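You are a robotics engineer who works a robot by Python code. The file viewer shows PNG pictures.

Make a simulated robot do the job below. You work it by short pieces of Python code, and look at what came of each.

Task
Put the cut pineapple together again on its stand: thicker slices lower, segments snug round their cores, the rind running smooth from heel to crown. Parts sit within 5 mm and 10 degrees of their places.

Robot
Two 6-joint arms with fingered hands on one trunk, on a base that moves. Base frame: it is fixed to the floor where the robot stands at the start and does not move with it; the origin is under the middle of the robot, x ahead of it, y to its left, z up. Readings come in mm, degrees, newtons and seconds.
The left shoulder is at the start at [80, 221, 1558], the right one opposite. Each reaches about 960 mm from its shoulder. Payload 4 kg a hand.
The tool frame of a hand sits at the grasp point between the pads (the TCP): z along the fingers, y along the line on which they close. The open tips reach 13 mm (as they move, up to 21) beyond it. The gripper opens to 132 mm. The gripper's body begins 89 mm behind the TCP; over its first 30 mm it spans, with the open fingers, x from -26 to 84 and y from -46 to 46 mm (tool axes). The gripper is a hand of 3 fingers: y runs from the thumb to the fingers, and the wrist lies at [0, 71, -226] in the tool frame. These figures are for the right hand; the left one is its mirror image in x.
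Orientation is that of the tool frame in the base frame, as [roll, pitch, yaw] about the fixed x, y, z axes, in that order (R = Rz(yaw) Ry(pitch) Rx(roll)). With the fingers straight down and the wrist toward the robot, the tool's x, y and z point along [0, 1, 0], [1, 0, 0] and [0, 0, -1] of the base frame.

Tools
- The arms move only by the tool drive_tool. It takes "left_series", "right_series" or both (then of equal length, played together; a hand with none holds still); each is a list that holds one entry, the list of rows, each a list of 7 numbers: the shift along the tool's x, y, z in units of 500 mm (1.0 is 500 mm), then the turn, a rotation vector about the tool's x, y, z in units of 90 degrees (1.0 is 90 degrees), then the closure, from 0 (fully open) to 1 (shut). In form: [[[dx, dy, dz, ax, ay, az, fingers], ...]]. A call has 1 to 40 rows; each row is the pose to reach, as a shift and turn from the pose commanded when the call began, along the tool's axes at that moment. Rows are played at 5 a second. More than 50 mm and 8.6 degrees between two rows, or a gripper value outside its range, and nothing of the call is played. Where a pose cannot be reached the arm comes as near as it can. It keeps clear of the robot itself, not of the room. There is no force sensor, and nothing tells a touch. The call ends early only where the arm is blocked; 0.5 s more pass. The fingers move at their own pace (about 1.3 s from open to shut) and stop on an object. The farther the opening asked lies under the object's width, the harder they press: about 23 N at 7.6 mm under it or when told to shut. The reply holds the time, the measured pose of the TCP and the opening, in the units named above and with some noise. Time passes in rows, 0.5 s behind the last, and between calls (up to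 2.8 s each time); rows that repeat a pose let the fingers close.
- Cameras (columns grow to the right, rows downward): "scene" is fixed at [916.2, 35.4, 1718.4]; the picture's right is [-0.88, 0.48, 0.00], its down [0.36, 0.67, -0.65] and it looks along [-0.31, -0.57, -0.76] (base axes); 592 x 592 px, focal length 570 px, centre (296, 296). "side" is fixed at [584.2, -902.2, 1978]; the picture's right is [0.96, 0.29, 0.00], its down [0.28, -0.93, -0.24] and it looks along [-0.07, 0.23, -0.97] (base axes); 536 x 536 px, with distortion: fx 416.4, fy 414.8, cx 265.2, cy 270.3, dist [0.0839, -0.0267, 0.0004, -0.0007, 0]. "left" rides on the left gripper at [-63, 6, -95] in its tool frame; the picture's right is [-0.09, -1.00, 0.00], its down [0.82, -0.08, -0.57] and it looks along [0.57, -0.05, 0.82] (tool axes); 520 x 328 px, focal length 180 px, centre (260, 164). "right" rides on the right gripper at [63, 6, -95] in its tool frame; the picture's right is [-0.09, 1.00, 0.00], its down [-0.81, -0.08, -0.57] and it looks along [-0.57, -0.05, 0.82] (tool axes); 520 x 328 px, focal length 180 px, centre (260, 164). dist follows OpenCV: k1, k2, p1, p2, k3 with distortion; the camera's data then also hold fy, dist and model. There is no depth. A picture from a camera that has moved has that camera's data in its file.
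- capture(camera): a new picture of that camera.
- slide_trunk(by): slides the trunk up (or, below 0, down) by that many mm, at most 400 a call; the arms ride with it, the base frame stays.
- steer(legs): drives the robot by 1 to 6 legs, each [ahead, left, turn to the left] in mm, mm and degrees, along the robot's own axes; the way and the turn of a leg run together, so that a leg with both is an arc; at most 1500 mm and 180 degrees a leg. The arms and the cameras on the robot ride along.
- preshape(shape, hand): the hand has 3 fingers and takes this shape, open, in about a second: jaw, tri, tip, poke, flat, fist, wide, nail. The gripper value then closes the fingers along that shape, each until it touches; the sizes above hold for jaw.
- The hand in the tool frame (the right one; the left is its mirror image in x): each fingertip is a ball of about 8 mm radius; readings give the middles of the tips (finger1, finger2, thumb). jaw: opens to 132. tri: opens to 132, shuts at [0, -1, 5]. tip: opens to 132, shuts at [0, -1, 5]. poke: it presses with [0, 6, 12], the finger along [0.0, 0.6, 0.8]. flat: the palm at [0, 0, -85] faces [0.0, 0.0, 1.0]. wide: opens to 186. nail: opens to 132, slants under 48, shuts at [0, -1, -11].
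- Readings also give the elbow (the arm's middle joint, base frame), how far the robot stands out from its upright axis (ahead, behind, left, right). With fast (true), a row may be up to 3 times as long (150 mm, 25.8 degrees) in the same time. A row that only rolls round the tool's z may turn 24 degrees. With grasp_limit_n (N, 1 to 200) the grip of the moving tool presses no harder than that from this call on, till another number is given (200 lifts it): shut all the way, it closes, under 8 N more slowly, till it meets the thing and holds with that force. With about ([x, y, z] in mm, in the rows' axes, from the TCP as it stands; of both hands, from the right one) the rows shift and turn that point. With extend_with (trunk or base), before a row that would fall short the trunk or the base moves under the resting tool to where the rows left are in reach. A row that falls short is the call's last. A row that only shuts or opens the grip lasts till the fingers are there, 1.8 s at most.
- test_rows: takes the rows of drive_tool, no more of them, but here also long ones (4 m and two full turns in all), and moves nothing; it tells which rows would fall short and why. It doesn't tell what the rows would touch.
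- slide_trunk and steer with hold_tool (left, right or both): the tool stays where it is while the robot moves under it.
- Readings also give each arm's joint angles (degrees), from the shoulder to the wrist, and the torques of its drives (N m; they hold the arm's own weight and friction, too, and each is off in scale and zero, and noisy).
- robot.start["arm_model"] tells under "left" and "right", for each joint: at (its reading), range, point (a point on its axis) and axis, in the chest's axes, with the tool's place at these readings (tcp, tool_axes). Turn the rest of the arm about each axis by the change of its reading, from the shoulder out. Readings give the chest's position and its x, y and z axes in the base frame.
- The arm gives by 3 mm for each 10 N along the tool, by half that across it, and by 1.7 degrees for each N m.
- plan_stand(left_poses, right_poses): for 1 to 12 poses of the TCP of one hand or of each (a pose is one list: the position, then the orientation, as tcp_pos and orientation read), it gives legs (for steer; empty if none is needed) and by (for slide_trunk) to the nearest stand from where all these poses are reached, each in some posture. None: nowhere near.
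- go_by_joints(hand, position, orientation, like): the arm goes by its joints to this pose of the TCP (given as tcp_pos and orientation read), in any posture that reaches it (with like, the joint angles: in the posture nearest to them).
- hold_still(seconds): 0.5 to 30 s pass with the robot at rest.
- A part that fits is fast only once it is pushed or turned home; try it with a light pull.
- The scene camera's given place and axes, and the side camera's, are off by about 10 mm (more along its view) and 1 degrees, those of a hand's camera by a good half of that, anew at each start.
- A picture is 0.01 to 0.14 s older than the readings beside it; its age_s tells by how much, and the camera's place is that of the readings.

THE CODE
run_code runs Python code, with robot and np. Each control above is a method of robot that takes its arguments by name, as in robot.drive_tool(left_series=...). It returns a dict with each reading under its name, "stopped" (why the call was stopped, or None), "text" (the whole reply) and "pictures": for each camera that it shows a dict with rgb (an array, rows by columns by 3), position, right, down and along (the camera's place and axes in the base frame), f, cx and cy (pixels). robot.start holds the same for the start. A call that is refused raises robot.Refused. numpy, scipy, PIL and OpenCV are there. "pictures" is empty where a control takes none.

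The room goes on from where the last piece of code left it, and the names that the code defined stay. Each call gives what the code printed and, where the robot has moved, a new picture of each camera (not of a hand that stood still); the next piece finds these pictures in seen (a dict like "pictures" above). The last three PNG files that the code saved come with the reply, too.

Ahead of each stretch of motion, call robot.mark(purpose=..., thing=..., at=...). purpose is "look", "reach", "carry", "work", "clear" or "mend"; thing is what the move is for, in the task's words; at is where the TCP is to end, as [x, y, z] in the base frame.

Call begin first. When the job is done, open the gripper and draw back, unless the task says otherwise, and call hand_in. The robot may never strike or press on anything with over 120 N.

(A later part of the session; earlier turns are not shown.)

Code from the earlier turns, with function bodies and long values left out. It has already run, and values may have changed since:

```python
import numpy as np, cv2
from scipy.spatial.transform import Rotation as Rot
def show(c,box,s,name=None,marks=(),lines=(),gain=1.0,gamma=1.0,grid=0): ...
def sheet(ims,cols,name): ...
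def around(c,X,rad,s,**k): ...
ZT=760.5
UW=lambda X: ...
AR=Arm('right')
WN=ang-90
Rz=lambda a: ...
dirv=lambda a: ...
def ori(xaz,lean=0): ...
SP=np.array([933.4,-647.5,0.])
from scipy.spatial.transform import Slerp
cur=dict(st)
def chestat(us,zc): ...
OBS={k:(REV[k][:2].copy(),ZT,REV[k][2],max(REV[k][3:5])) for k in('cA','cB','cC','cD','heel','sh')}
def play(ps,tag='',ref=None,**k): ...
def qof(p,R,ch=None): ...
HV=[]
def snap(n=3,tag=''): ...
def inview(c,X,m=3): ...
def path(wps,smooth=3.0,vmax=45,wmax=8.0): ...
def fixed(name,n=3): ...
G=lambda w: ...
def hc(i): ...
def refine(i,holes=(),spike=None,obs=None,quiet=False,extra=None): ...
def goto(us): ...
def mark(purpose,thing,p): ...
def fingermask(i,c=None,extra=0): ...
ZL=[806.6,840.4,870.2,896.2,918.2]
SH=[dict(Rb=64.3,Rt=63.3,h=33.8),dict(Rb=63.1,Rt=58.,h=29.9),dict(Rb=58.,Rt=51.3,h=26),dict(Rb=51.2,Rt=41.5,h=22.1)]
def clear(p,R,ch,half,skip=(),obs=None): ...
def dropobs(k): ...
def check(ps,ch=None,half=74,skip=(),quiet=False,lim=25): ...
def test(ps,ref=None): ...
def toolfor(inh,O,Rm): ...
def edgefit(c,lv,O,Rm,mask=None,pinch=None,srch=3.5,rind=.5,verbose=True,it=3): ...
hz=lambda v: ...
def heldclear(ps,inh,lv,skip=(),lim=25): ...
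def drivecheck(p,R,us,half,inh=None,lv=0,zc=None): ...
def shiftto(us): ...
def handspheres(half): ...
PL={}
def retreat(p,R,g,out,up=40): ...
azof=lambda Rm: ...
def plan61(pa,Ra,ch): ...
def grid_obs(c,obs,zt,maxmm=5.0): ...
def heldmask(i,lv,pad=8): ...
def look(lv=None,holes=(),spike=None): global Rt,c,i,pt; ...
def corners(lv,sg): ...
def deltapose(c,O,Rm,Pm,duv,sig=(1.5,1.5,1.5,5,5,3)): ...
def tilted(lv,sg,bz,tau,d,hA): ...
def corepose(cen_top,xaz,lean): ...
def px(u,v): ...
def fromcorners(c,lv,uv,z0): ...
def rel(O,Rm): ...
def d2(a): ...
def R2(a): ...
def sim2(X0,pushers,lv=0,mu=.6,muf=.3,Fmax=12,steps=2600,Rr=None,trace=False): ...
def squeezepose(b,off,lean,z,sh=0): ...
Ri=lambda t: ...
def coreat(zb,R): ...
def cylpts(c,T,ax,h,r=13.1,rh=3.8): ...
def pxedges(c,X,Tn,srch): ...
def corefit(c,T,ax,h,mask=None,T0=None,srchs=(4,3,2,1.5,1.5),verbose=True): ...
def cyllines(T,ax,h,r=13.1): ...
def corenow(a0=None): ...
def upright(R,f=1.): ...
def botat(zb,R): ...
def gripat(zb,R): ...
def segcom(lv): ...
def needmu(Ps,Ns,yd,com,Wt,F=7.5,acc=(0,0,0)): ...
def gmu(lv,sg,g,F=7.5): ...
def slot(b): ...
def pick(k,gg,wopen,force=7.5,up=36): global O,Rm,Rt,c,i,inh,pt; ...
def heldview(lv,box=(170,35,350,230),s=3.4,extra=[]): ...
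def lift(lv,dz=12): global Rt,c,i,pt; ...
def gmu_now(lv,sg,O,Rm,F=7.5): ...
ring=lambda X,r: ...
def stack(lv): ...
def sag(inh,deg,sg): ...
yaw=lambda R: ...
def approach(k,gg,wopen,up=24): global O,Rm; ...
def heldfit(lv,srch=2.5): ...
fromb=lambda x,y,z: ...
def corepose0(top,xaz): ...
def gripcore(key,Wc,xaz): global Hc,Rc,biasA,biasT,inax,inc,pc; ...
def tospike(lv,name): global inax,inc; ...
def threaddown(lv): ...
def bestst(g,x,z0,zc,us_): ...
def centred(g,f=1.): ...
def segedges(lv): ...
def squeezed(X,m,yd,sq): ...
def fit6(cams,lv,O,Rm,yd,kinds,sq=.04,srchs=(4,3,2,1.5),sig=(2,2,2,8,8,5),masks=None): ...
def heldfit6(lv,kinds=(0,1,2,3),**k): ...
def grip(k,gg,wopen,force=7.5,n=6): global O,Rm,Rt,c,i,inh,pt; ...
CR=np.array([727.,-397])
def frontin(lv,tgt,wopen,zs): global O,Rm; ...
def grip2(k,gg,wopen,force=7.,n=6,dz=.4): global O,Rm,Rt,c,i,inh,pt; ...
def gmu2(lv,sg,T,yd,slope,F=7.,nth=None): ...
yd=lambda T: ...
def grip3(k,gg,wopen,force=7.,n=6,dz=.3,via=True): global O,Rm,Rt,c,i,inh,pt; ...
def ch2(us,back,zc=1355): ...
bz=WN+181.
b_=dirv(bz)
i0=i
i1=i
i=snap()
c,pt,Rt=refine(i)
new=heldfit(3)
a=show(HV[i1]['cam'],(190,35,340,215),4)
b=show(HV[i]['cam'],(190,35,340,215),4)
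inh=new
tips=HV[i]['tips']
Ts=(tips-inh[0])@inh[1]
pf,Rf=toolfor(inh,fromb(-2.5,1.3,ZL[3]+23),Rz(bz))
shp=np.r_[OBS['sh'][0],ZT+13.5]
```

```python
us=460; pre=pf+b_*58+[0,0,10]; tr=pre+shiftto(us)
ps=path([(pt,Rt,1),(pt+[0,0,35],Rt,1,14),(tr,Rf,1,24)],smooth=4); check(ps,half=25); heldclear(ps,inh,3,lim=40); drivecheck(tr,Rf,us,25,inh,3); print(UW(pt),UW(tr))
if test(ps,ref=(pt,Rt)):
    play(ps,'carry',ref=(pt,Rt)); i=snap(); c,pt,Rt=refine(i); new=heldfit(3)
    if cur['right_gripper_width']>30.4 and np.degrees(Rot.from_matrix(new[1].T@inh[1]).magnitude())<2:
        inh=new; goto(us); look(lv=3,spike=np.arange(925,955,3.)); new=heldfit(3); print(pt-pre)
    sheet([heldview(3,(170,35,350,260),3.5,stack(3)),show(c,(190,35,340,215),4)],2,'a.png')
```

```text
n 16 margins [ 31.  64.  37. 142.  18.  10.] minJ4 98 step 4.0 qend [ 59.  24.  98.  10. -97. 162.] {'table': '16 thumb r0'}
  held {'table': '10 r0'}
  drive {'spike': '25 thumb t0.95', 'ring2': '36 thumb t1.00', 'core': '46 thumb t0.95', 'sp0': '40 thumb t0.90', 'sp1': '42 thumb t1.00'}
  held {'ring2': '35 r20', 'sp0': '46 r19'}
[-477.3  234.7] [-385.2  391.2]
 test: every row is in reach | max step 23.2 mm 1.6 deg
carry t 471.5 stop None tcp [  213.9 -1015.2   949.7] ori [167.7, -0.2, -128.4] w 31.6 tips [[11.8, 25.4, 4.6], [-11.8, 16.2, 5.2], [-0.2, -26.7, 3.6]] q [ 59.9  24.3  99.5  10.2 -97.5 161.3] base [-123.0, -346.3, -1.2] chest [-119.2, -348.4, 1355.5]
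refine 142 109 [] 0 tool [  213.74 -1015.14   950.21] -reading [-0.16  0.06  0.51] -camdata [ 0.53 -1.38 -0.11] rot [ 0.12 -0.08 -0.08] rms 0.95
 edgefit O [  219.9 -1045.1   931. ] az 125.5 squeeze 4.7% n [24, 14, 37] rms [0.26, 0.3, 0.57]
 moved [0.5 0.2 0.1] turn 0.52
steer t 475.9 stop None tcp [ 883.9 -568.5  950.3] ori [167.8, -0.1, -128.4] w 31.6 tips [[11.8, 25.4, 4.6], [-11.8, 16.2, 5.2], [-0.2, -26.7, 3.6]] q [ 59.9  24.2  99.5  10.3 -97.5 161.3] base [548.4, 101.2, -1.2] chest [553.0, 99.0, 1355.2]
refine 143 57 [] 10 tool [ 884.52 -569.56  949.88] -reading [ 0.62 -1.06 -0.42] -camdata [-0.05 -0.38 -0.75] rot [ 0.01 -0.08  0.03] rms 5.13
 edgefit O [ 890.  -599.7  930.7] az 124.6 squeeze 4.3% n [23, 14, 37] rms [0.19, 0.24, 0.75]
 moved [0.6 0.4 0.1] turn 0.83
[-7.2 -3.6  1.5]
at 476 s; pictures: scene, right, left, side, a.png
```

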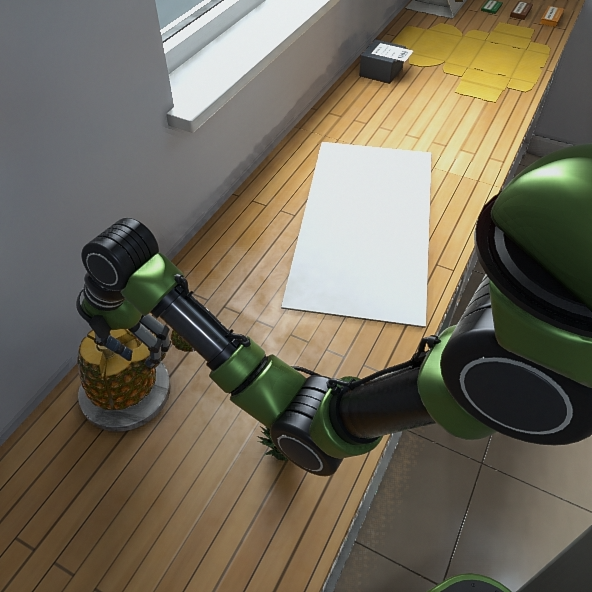

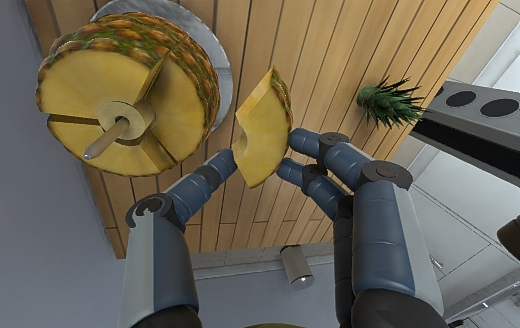

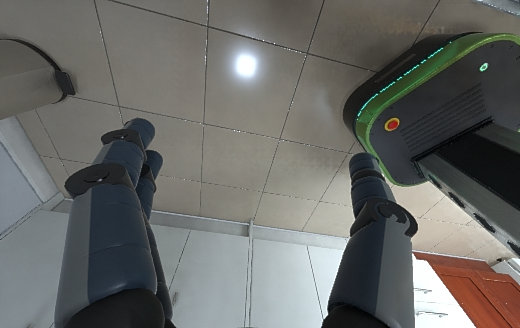

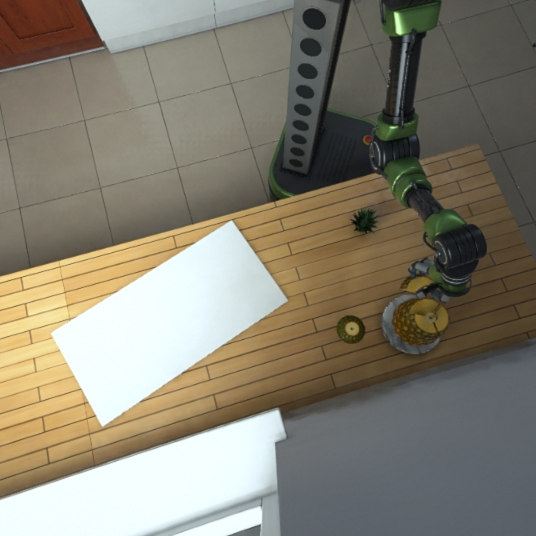

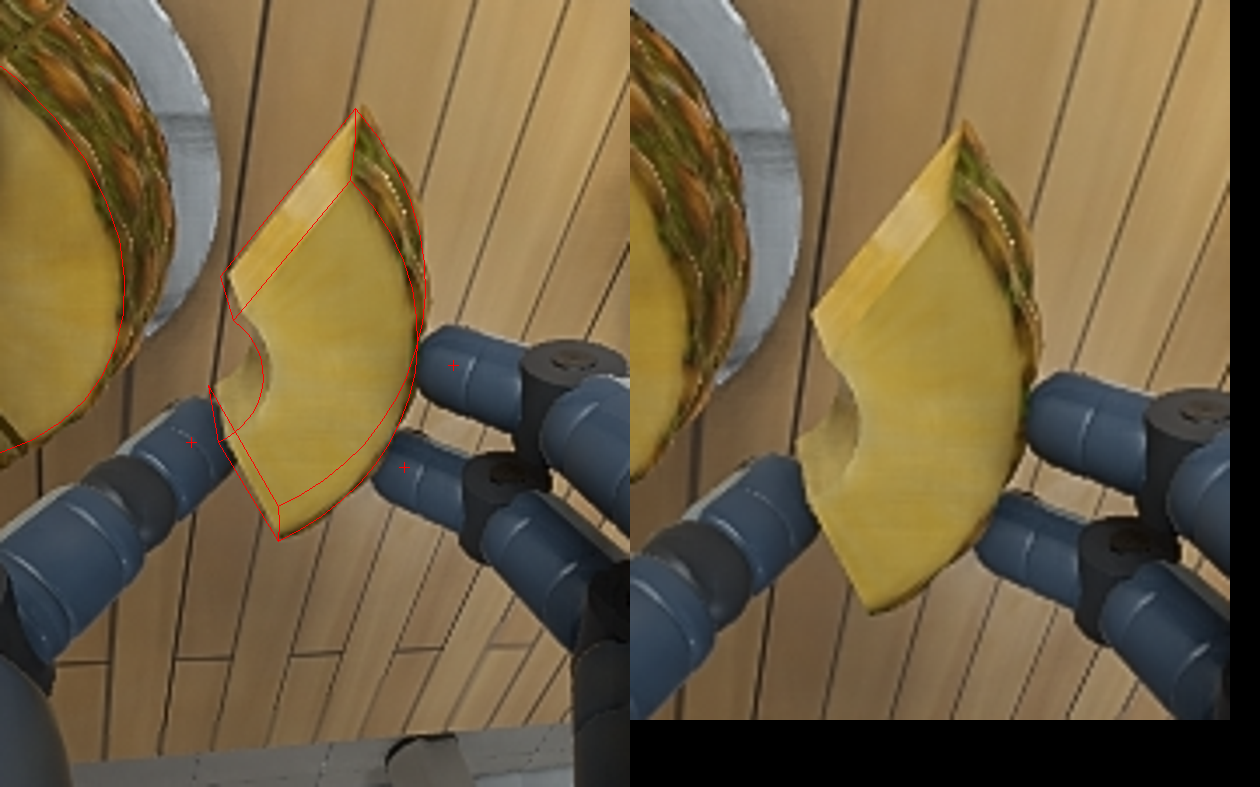

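```python
inh=new; zs=np.arange(925,955,3.)
pf,Rf=toolfor(inh,fromb(-3.2,1.5,ZL[3]+23),Rz(bz))
ps=path([(pt,Rt,1),(pf+b_*20+[0,0,3],Rf,1,14),(pf+b_*8+[0,0,1],Rf,1,6)],smooth=2.5); check(ps,half=25,skip=('heel',)); heldclear(ps,inh,3)
play(ps,'near',ref=(pt,Rt)); look(lv=3,spike=zs); print('off',pt-ps[-1][0]); new=heldfit(3); new6=heldfit6(3,(0,1,2,3,4))
for j in(0,1):
    O,Rm=edgefit(c,3,*PL[3,j],mask=fingermask(i)|heldmask(i,3),srch=2); print(rel(O,Rm),rel(*PL[3,j]))
sheet([heldview(3,(130,30,330,230),4,stack(3)),show(c,(130,30,330,230),4)],2,'a.png')
```

```text
n 8 margins [ 48.  91.  49. 154.  18.  10.] minJ4 86 step 3.0 qend [ 58.  31.  86.   9. -91. 161.] {'spike': '13 thumb r7', 'core': '10 thumb r7', 'sp1': '4 thumb r7'}
  held {'spike': '18 r7', 'ring2': '24 r7', 'core': '8 r7', 'sp0': '10 r7', 'sp1': '11 r7'}
near t 478.2 stop None tcp [ 921.9 -605.2  939.4] ori [167.8, -0.2, -128.4] w 31.6 tips [[11.8, 25.4, 4.6], [-11.8, 16.2, 5.2], [-0.2, -26.7, 3.6]] q [ 58.5  30.5  87.3   9.6 -91.3 161.4] base [548.4, 101.3, -1.2] chest [553.0, 97.7, 1355.3]
refine 144 63 [] 10 tool [ 921.5  -605.36  939.5 ] -reading [-0.4  -0.16  0.1 ] -camdata [ 0.2  -0.46 -0.39] rot [0.07 0.07 0.01] rms 3.19
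off [0.4 0.5 0.1]
 edgefit O [ 926.5 -635.4  920.3] az 124.6 squeeze 2.7% n [23, 14, 37] rms [0.31, 0.12, 0.59]
 moved [0.2 0.4 0.1] turn 0.02
 fit6 [-0.5  0.4 -0.   1.1 -0.4 -0.2  3.8] cost 5 O [ 926.4 -635.   920. ] az 124.4 up [-0.3 -0.9]
 moved [0.  0.6 0.2] turn [-0.3 -1.1 -0. ]
 edgefit O [ 931.2 -645.3  896.2] az -114.7 squeeze 0.0% n [24, 10, 37] rms [0.14, 0.42, 0.63]
[ -0.9   0.  301.6] [ -1.6  -0.8 301.5]
 edgefit O [ 934.9 -643.6  896.2] az 2.5 squeeze 0.0% n [14, 12, 21] rms [0.09, 0.12, 0.38]
[-0.3  4.1 58.7] [ 0.2  2.3 60.2]
at 478 s; pictures: scene, right, side, a.png
```

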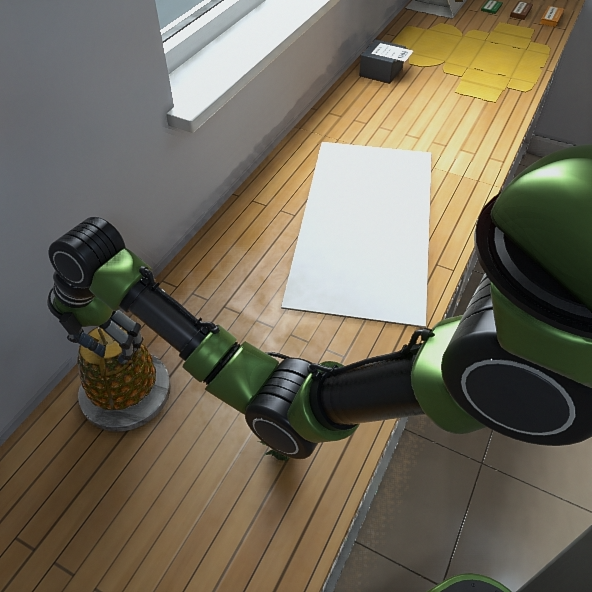

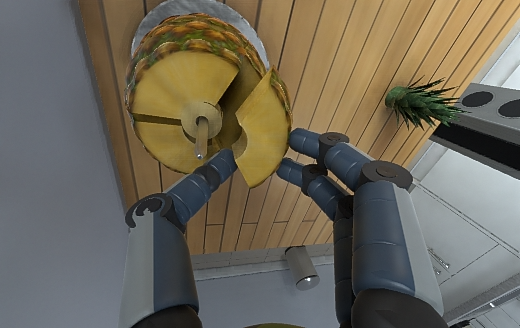

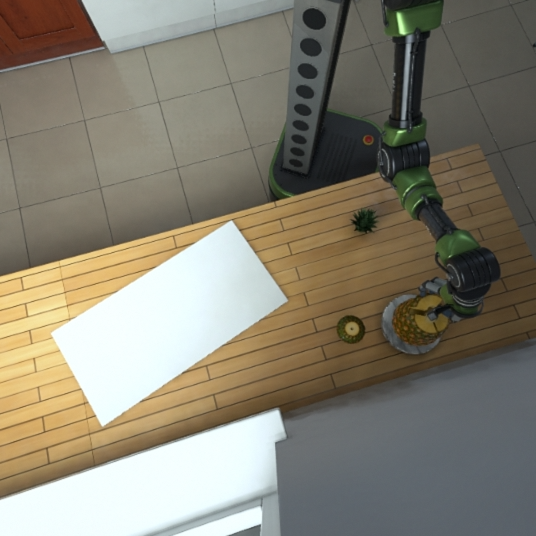

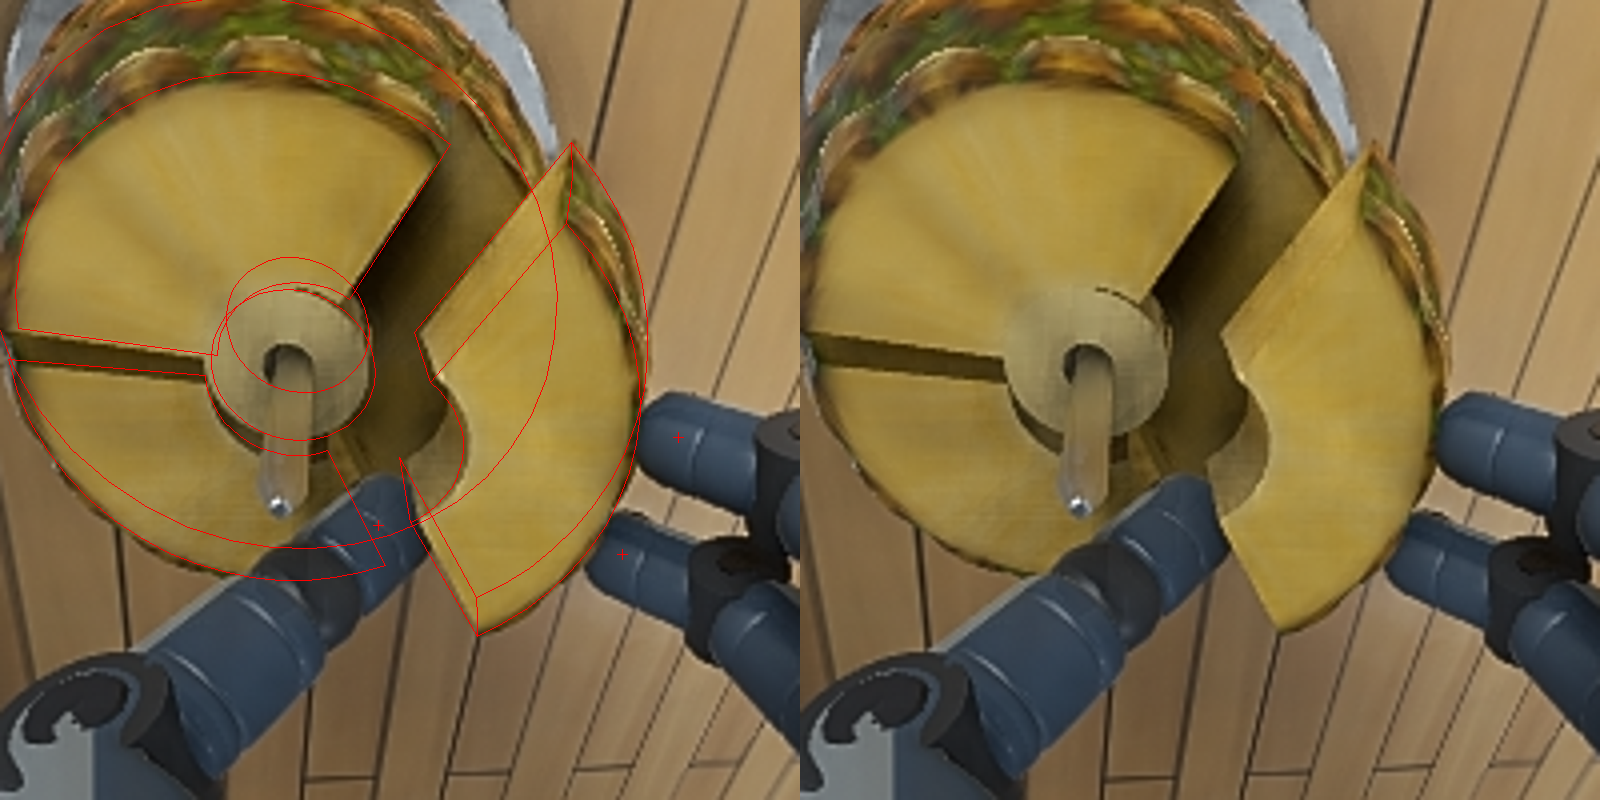

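```python
inh=new; pf,Rf=toolfor(inh,fromb(-2.2,1.5,ZL[3]+23),Rz(bz))
frontin(3,(-2.2,1.5),44,zs)
```

```text
in t 479.6 stop None tcp [ 926.3 -612.   938.6] ori [167.7, -0.2, -128.4] w 31.6 tips [[11.8, 25.4, 4.6], [-11.8, 16.2, 5.2], [-0.2, -26.7, 3.6]] q [ 58.4  31.8  84.8   9.5 -90.3 161.4] base [548.4, 101.3, -1.2] chest [553.0, 97.7, 1355.3]
refine 145 66 [] 10 tool [ 926.53 -612.6   938.39] -reading [ 0.23 -0.6  -0.21] -camdata [ 0.39 -0.84 -0.84] rot [ 0.02 -0.08  0.  ] rms 2.35
off [-0.   0.8 -0. ]
[ -2.9   1.8 180.9] 22.998975041945528 thumb over neighbour 3.0033762546547678
open t 480.6 stop None tcp [ 926.3 -612.   939. ] ori [167.9, -0.2, -128.5] w 45.5 tips [[12.0, 30.5, 4.8], [-12.2, 29.0, 4.9], [0.3, -30.4, 3.0]] q [ 58.4  31.8  84.9   9.5 -90.3 161.4] base [548.4, 101.3, -1.2] chest [552.9, 97.8, 1355.3]
refine 146 80 [] 10 tool [ 927.11 -612.67  938.76] -reading [ 0.81 -0.67 -0.24] -camdata [ 1.02 -0.9  -0.91] rot [ 0.05  0.07 -0.  ] rms 3.47
 edgefit O [ 931.8 -645.6  896.2] az -115.2 squeeze 0.0% n [24, 14, 37] rms [0.11, 0.42, 0.85]
[ -0.3   0.4 301. ]
 edgefit O [ 934.9 -643.9  896.2] az 3.1 squeeze 0.0% n [17, 11, 21] rms [0.35, 0.09, 0.52]
[-0.1  3.9 59.3]
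 edgefit O [ 929.8 -644.   896.2] az 121.9 squeeze 0.0% n [24, 14, 37] rms [0.19, 0.19, 0.61]
[ -2.8  -0.3 178.2]
at 481 s; pictures: scene, right, side, a.png, b.png
```

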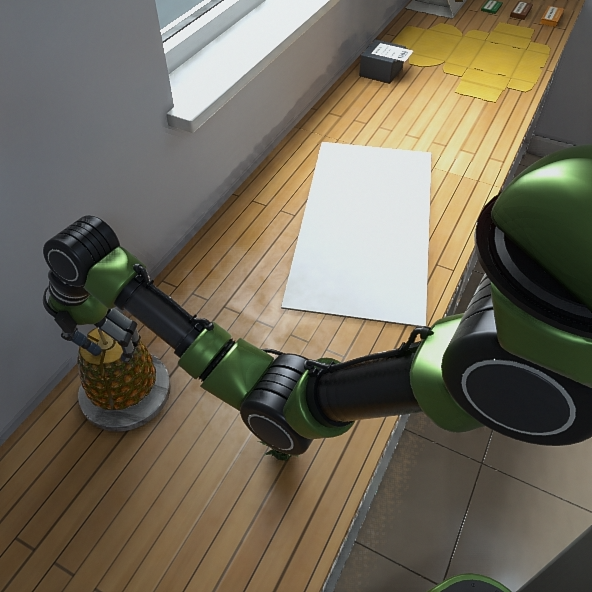

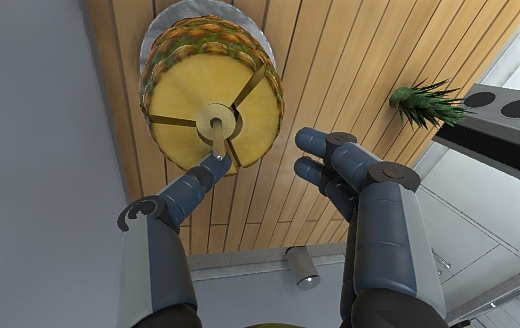

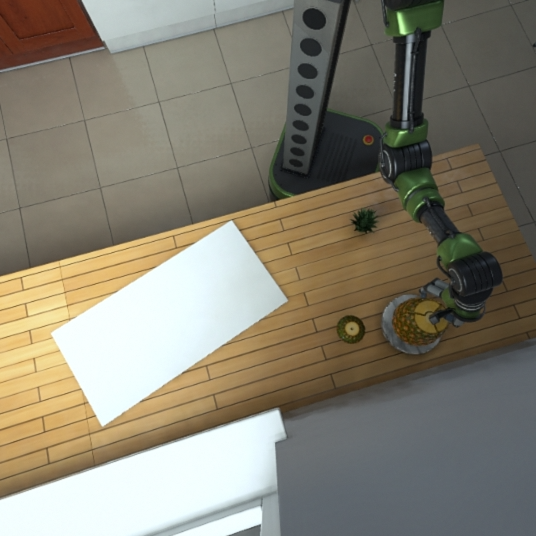

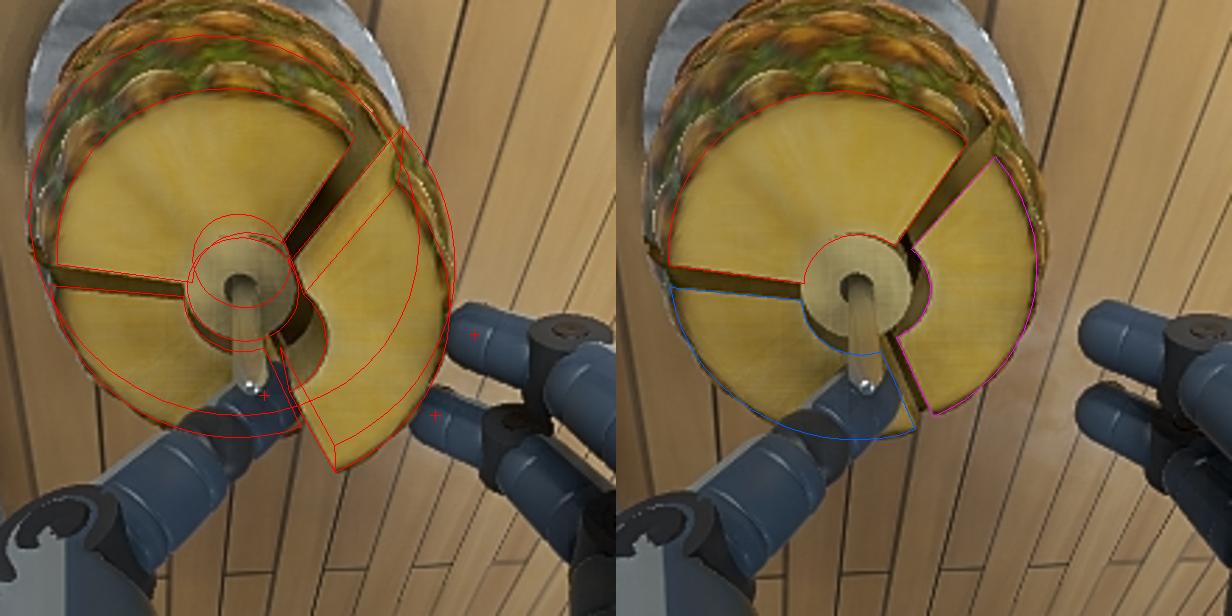

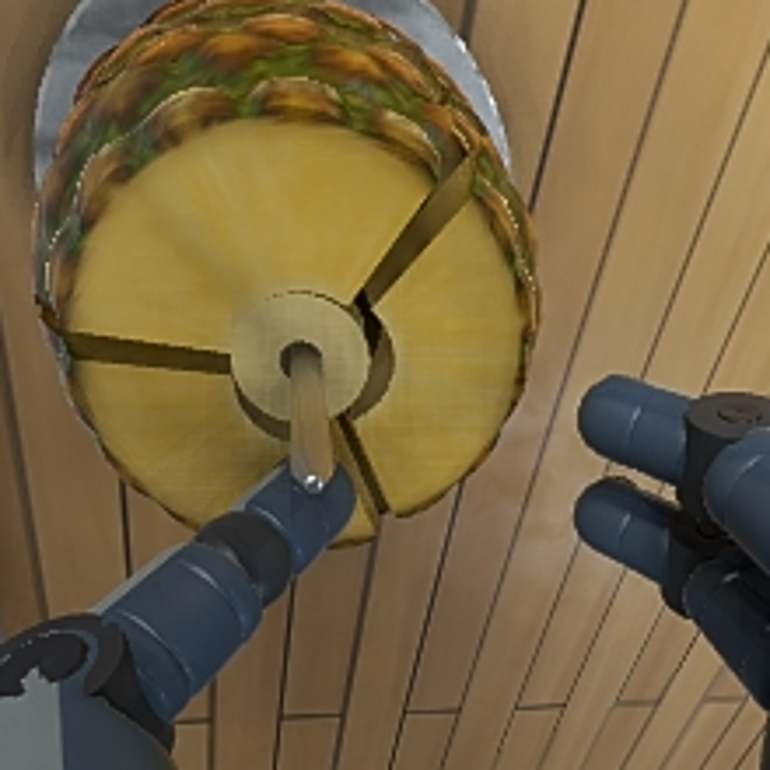

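```python
X0=[(-1.1,-.2,301.3),(-.3,3.2,59.5),(-3.5,-.7,178.2)]
def err(X): return [round(float(np.linalg.norm(x[:2]+30*d2(x[2])-30*d2(x[2]))),1) for x in X]
Rr=46.5
for th in(15,25,33,40,50,60):
    yv=d2(th+180); xv=d2(th+90); t=np.sqrt((Rr+12.5)**2-144)
    P=[(-yv*(Rr+12.5),yv,12)]+[(yv*t+s*12*xv,-yv,12) for s in(1,-1)]
    X,tv=sim2(X0,P,lv=3,Rr=Rr,steps=1300); print(th,X.round(1).tolist(),err(X),tv)
```

```text
15 [[-0.5, -0.1, 300.4], [-1.9, 3.3, 58.7], [0.8, 0.3, 178.0]] [0.5, 3.8, 0.9] [6.8 6.6 6.7]
25 [[-0.5, -0.1, 300.4], [-1.7, 3.0, 59.0], [0.6, 0.7, 177.6]] [0.5, 3.4, 0.9] [6.1 6.6 6.8]
33 [[-0.5, -0.1, 300.4], [-1.5, 2.4, 59.5], [0.1, 1.5, 178.0]] [0.5, 2.9, 1.5] [5.8 6.5 7.1]
40 [[-0.5, -0.1, 300.4], [-0.9, 0.6, 61.4], [-0.9, 2.8, 179.5]] [0.5, 1.1, 3.0] [6.  6.3 7.7]
50 [[0.7, 0.6, 300.0], [-0.5, -0.4, 62.2], [-1.9, 3.2, 179.6]] [1.0, 0.6, 3.7] [6.3 6.4 6.8]
60 [[0.3, 0.7, 300.2], [-0.4, -0.5, 61.8], [-2.7, 4.4, 180.3]] [0.7, 0.6, 5.2] [6.3 7.5 6.6]
at 481 s; pictures: none, as the robot has not moved
```

```python
for b0,dr in((60,240),(66,255),(66,265),(72,260),(72,270),(60,260)):
    end=d2(b0)*(Rr+8-.6); st=end-d2(dr)*8
    X,tv=sim2(X0,[(st,d2(dr),8)],lv=3,Rr=Rr,steps=800); print(b0,dr,X.round(1).tolist(),tv)
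for yb in(183,192,200):
    R1=ori(WN+yb+90); 
    for nm_,p in(('thumb',fromb(*d2(68)*60,ZL[3]+13)-R1@[0,-60,4.5]),('fing',fromb(*d2(182)*60,ZL[3]+13)-R1@[0,60,4.5])):
        print(yb,nm_,end=''); check([(p,R1)],half=60,lim=40)
```

```text
60 240 [[-0.5, -0.1, 300.4], [-0.4, -0.2, 61.5], [-3.5, -0.7, 178.2]] [8.]
66 255 [[-0.5, -0.1, 300.4], [-0.4, -0.3, 60.6], [-3.5, -0.7, 178.2]] [8.]
66 265 [[-0.5, -0.1, 300.4], [-0.4, -0.3, 59.8], [-3.5, -0.7, 178.2]] [8.]
72 260 [[-0.5, -0.1, 300.4], [-0.3, -0.3, 60.3], [-3.5, -0.7, 178.2]] [8.]
72 270 [[-0.5, -0.1, 300.4], [-0.3, -0.3, 59.5], [-3.5, -0.7, 178.2]] [8.]
60 260 [[-0.5, -0.1, 300.4], [-0.4, -0.2, 60.1], [-3.5, -0.7, 178.2]] [8.]
183 thumb n 1 margins [ 53.  88.  53. 163.  39.  -7.] minJ4 94 step 0 qend [ 54.  22.  94.   1. -76. 179.] {'ring1': '31 thumb r0', 'ring2': '5 thumb r0', 'core': '39 thumb r0', 'sp1': '-1 thumb r0'}
183 fing n 1 margins [ 48.  93.  62. 159.  42.  -1.] minJ4 85 step 0 qend [ 59.  27.  85.   5. -73. 173.] {'spike': '34 thumb r0', 'ring1': '31 finger r0', 'ring2': '5 thumb r0', 'core': '39 thumb r0', 'sp0': '5 thumb r0', 'sp1': '1 thumb r0'}
192 thumb n 1 margins [ 51.  88.  53. 156.  38.   4.] minJ4 94 step 0 qend [ 56.  22.  94.   8. -77. 168.] {'ring1': '31 thumb r0', 'ring2': '5 thumb r0', 'core': '39 thumb r0', 'sp1': '-1 thumb r0'}
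192 fing n 1 margins [ 48.  94.  62. 153.  41.   7.] minJ4 85 step 0 qend [ 59.  28.  85.  11. -74. 165.] {'spike': '33 finger r0', 'ring1': '31 finger r0', 'ring2': '5 finger r0', 'core': '38 finger r0', 'sp0': '18 thumb r0', 'sp1': '1 thumb r0'}
200 thumb n 1 margins [ 49.  89.  54. 149.  37.  13.] minJ4 93 step 0 qend [ 58.  23.  93.  15. -78. 159.] {'ring1': '31 thumb r0', 'ring2': '5 thumb r0', 'core': '39 thumb r0', 'sp1': '-1 thumb r0'}
200 fing n 1 margins [ 48.  94.  62. 148.  39.  15.] minJ4 85 step 0 qend [ 59.  28.  85.  16. -76. 157.] {'spike': '32 finger r0', 'ring1': '31 finger r0', 'ring2': '5 finger r0', 'core': '36 finger r0', 'sp0': '32 thumb r0', 'sp1': '5 thumb r0'}
at 481 s; pictures: none, as the robot has not moved
```

```python
R1=ori(WN+198+90); TH=np.array([0,-60,4.5]); zp=ZL[3]+13
endT=d2(68)*54.4; stT=endT-d2(260)*10
pT=lambda xy,z:fromb(*xy,z)-R1@TH
mark('work','push the top slice segments snug to their core',pT(endT,zp))
ps=path([(pt,Rt,G(104)),(pt+[0,0,4]+(pT(stT,zp)-pt)*[.3,.3,0],Slerp([0,1],Rot.from_matrix([Rt,R1]))(.3).as_matrix(),G(104),5),(pT(stT,ZL[4]+13),R1,G(104),9),(pT(stT,zp),R1,G(104),8)],smooth=2,wmax=5)
check(ps,half=60,lim=30); print([round((p+R@TH)[2]-ZL[4],1) for p,R,_ in ps])
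play(ps,'beside',ref=(pt,Rt)); look(spike=zs); print('off',pt-ps[-1][0]); fm=fingermask(i)
for j in(0,1,2):
    O,Rm=edgefit(c,3,*PL[3,j],mask=fm,srch=2.5); print(rel(O,Rm),rel(*PL[3,j])); PL[3,j]=O,Rm
T=pt+HV[i]['tips']@Rt.T; print([rel(t,Rt)[:2] for t in T],T[:,2]-ZL[3])
sheet([show(c,(150,10,370,230),3.6,lines=stack(3)[1:2]+stack(3)[3:],marks=list(T)),show(c,(150,10,370,230),3.6)],2,'a.png')
```

```text
n 9 margins [ 49.  89.  52. 151.  26.   9.] minJ4 84 step 3.0 qend [ 57.  23.  93.  13. -78. 162.] {'ring2': '7 thumb r8', 'core': '21 thumb r0', 'sp0': '25 thumb r0', 'sp1': '-4 thumb r0'}
[np.float64(4.5), np.float64(7.5), np.float64(10.6), np.float64(12.0), np.float64(11.3), np.float64(6.5), np.float64(-1.2), np.float64(-6.9), np.float64(-9.0)]
beside t 482.6 stop None tcp [ 946.5 -593.7  914.1] ori [-179.9, 0.4, -128.2] w 104.9 tips [[12.3, 59.5, 4.5], [-11.8, 60.0, 5.5], [-0.1, -61.6, 3.8]] q [ 57.6  22.4  94.1  13.7 -78.5 161.6] base [548.4, 101.3, -1.2] chest [552.8, 98.0, 1355.3]
refine 147 75 [] 10 tool [ 947.12 -593.59  914.55] -reading [0.62 0.11 0.45] -camdata [ 1.41 -0.08 -0.76] rot [ 0.05  0.11 -0.03] rms 5.10
off [0.1 0.3 0.8]
 edgefit O [ 932.9 -646.2  896.2] az -116.6 squeeze 0.0% n [24, 14, 11] rms [0.09, 0.14, 0.31]
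[  0.8   0.9 299.7] [ -0.3   0.4 301. ]
 edgefit O [ 936.8 -644.5  896.2] az 2.6 squeeze 0.0% n [24, 13, 37] rms [0.07, 0.25, 0.68]
[ 1.6  5.2 58.9] [-0.1  3.9 59.3]
 edgefit O [ 929.6 -644.4  896.2] az 121.9 squeeze 0.0% n [24, 14, 37] rms [0.13, 0.28, 0.59]
[ -2.5  -0.8 178.2] [ -2.8  -0.3 178.2]
[array([-87.8,  11.8]), array([-95.8,  34.5]), array([23.4, 61.3])] [13.8 12.9 14.6]
at 483 s; pictures: scene, right, side, a.png
```

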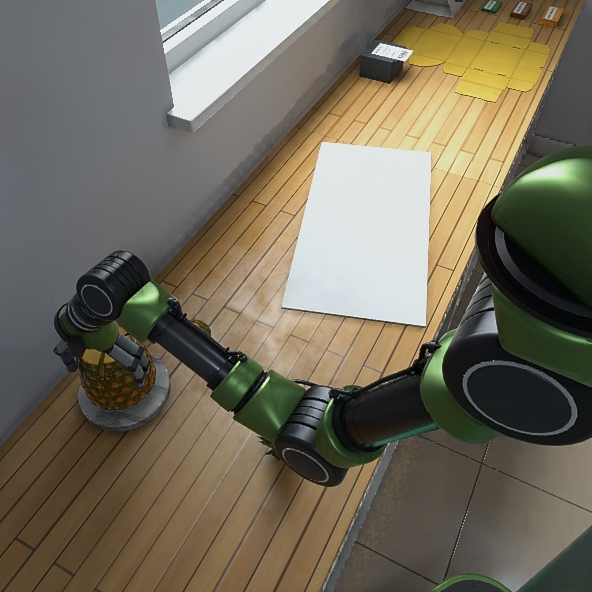

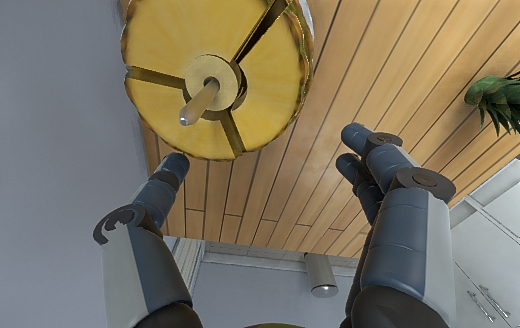

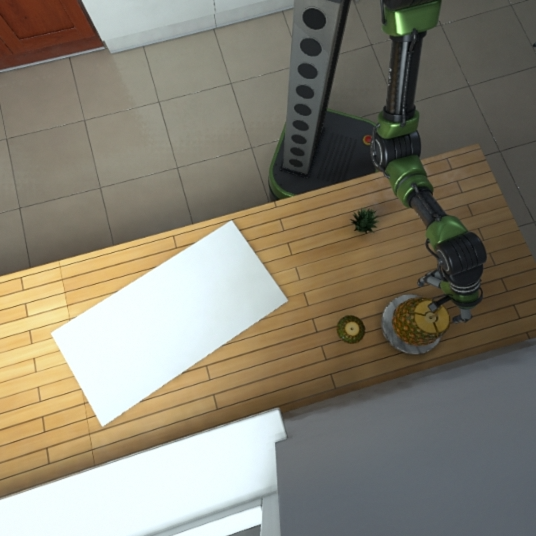

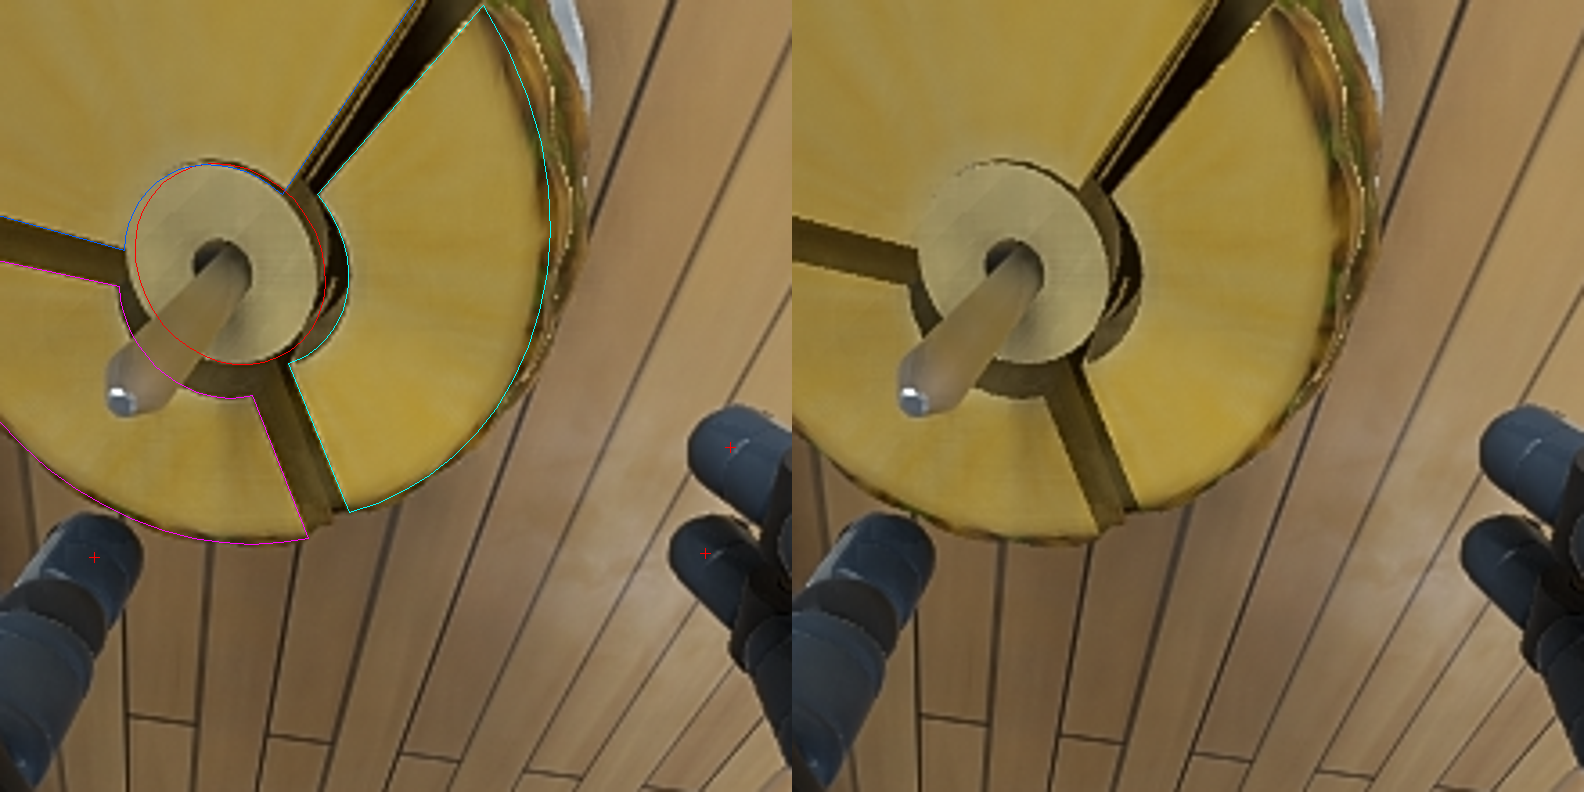

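```python
tp=HV[i]['tips']
pA=fromb(21.1,50.5,ZL[3]+13.5)-R1@tp[2]; pB=fromb(-54.0,1.9,ZL[3]+13)-R1@tp[0]; e0=dirv(WN)
g=G(104)
ps=path([(pt,Rt,g),(pA,R1,g,3)],smooth=1.5)+[(pA,R1,g)]+path([(pA,R1,g),(pB-e0*9+dirv(WN+90)*.5,R1,g,9),(pB,R1,g,3)],smooth=1.5)+[(pB,R1,g)]+path([(pB,R1,g),(pB-e0*6+[0,0,3],R1,g,5)],smooth=1)
check(ps,half=60,lim=30); play(ps,'snug',ref=(pt,Rt)); look(spike=zs); print('off',pt-ps[-1][0]); fm=fingermask(i)
PL[3,1]=(fromb(.7,1.,ZL[3]),PL[3,1][1]); PL[3,2]=(fromb(0,0,ZL[3]),PL[3,2][1])
for j in(0,1,2):
    O,Rm=edgefit(c,3,*PL[3,j],mask=fm,srch=2.5); print(rel(O,Rm)); PL[3,j]=O,Rm
T=pt+HV[i]['tips']@Rt.T
sheet([show(c,(170,10,390,230),3.6,lines=stack(3)[1:2]+stack(3)[3:],marks=list(T)),show(c,(170,10,390,230),3.6)],2,'a.png')
```

```text
n 19 margins [ 49.  88.  53. 151.  37.  10.] minJ4 85 step 2.0 qend [ 58.  27.  87.  13. -76. 161.] {'ring2': '5 thumb r5', 'sp1': '-7 thumb r6'}
snug t 486.8 stop None tcp [ 952.6 -622.   915.4] ori [-179.8, -0.1, -128.2] w 105.0 tips [[12.3, 59.5, 4.5], [-11.8, 60.0, 5.5], [-0.1, -61.6, 3.8]] q [ 58.4  26.5  87.9  13.9 -76.4 160.2] base [548.4, 101.3, -1.2] chest [552.9, 98.0, 1355.3]
refine 148 69 [] 10 tool [ 953.55 -622.63  915.77] -reading [ 0.95 -0.63  0.37] -camdata [ 0.77 -0.72 -0.18] rot [-0.    0.01  0.03] rms 0.49
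off [-0.7 -0.3 -0.9]
 edgefit O [ 932.2 -646.6  896.2] az -116.8 squeeze 0.0% n [24, 14, 37] rms [0.22, 0.2, 0.63]
[  0.7   0.1 299.5]
 edgefit O [ 930.4 -647.1  896.2] az 3.2 squeeze 0.0% n [23, 13, 37] rms [0.37, 0.13, 0.44]
[ 0.2 -1.6 59.5]
 edgefit O [ 930.  -646.6  896.2] az 122.2 squeeze 0.0% n [24, 14, 37] rms [0.16, 0.06, 0.34]
[ -0.5  -1.7 178.5]
at 487 s; pictures: scene, right, side, a.png
```

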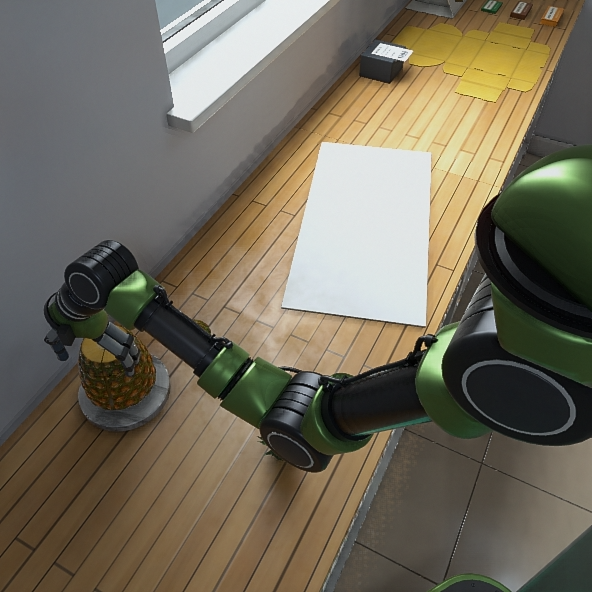

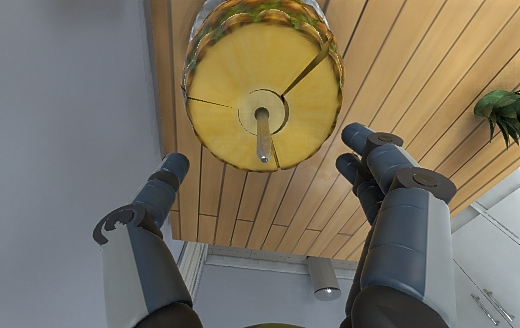

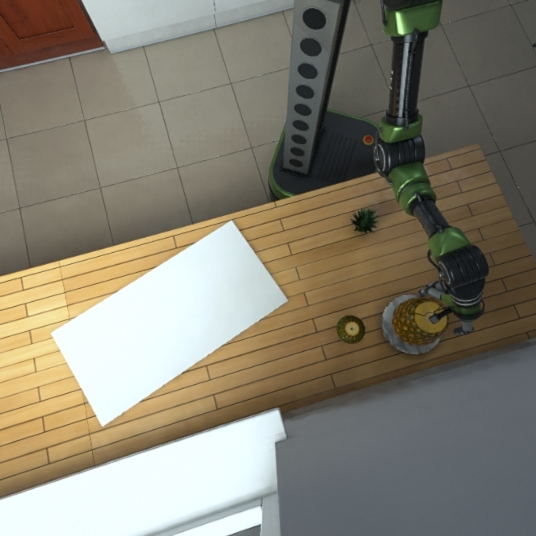

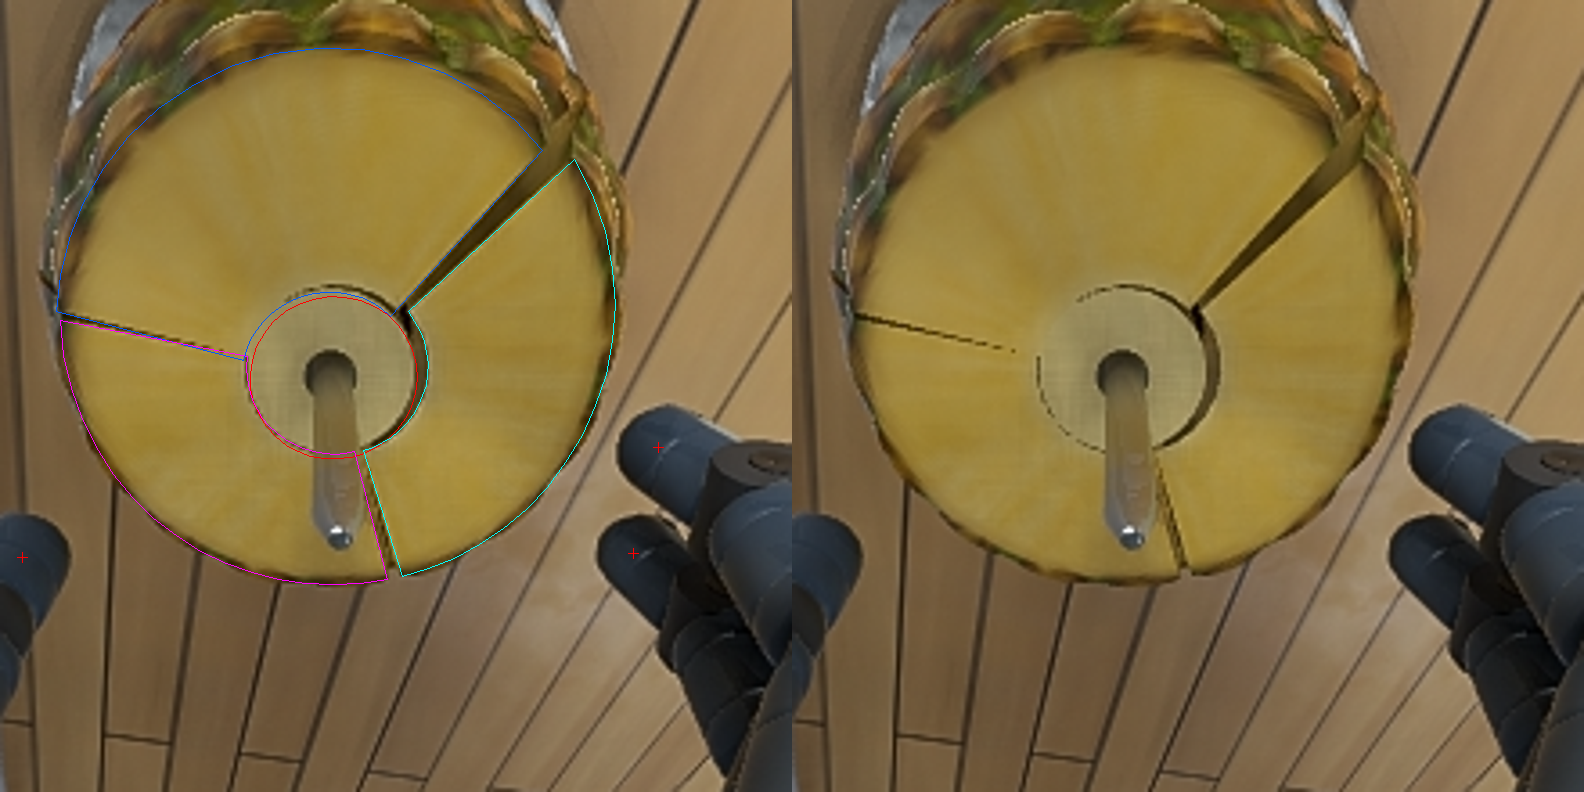

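```python
dropobs('sp0'); dropobs('sp1'); dropobs('core'); OBS['ring3']=(SP[:2],ZL[3],ZL[4],47.); OBS['ring3.1']=(SP[:2],ZL[3],ZL[3]+8,52.)
cs=fixed('side'); cc=fixed('scene')
for uv in([479,145],[535,268],[250,209]): print(UW(cs.onz(np.array([uv],float),ZT)[0]))
for uv in([171,233],[400,262],[520,205]): print(UW(c.onz(np.array([uv],float),ZT)[0]))
S0=np.r_[OBS['sh'][0],ZT]
L=[ring(S0+[0,0,z],r) for z,r in((0,41.5),(20,20))]
sheet([show(cs,(440,115,520,195),8,grid=10),around(cc,S0+[0,0,10],28,11.4,gain=1.4,lines=L),around(cc,S0+[0,0,10],28,11.4,gain=1.8)],3,'a.png')
o=[]
for k,h in enumerate(HV):
    c_=h['ref'][0] if 'ref' in h else hc(k); X=S0+[0,0,10]; d=X-c_.pos
    if inview(c_,X[None],25)[0]: o.append((round(np.linalg.norm(d)),k,round(np.degrees(np.arcsin(-d[2]/np.linalg.norm(d))))))
print(sorted(o)[:25])
```

```text
[826.2   5.2]
[819.5 426.1]
[68.1  1.8]
[800.9 613.8]
[803.8 -16.4]
[ 539.3 -104.7]
[(152, 12, 32), (153, 13, 32), (179, 11, 41), (231, 10, 42), (233, 29, 63), (240, 17, 46), (251, 30, 46), (251, 31, 44), (253, 59, 65), (255, 32, 59), (272, 61, 49), (272, 62, 49), (275, 60, 49), (295, 88, 53), (295, 89, 52), (295, 90, 52), (314, 39, 26), (318, 38, 27), (323, 122, 51), (325, 123, 49), (325, 124, 49), (327, 70, 33), (328, 69, 33), (328, 125, 49), (329, 126, 48)]
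at 487 s; pictures: a.png
```

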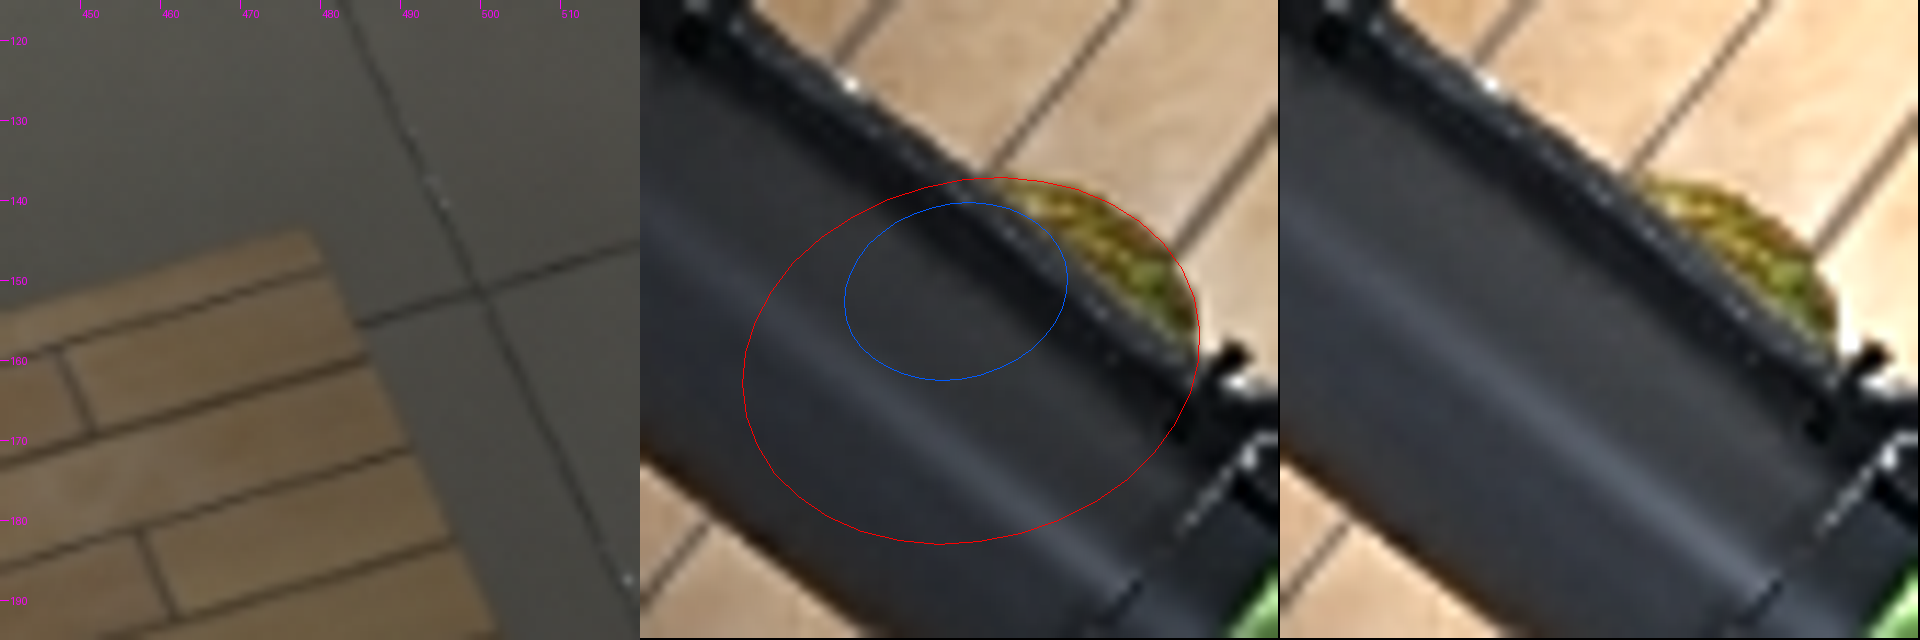

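```python
ims=[]
for k in(12,13,11,39):
    h=HV[k]; c_=h['ref'][0] if 'ref' in h else hc(k); d=np.linalg.norm(S0+[0,0,10]-c_.pos); rad=int(180*55/d*1.5)
    ims.append(around(c_,S0+[0,0,10],rad,400/rad,gain=1.5))
sheet(ims,2,'a.png'); print(SH)
```

```text
[{'Rb': 64.3, 'Rt': 63.3, 'h': 33.8}, {'Rb': 63.1, 'Rt': 58.0, 'h': 29.9}, {'Rb': 58.0, 'Rt': 51.3, 'h': 26}, {'Rb': 51.2, 'Rt': 41.5, 'h': 22.1}]
at 487 s; pictures: a.png
```

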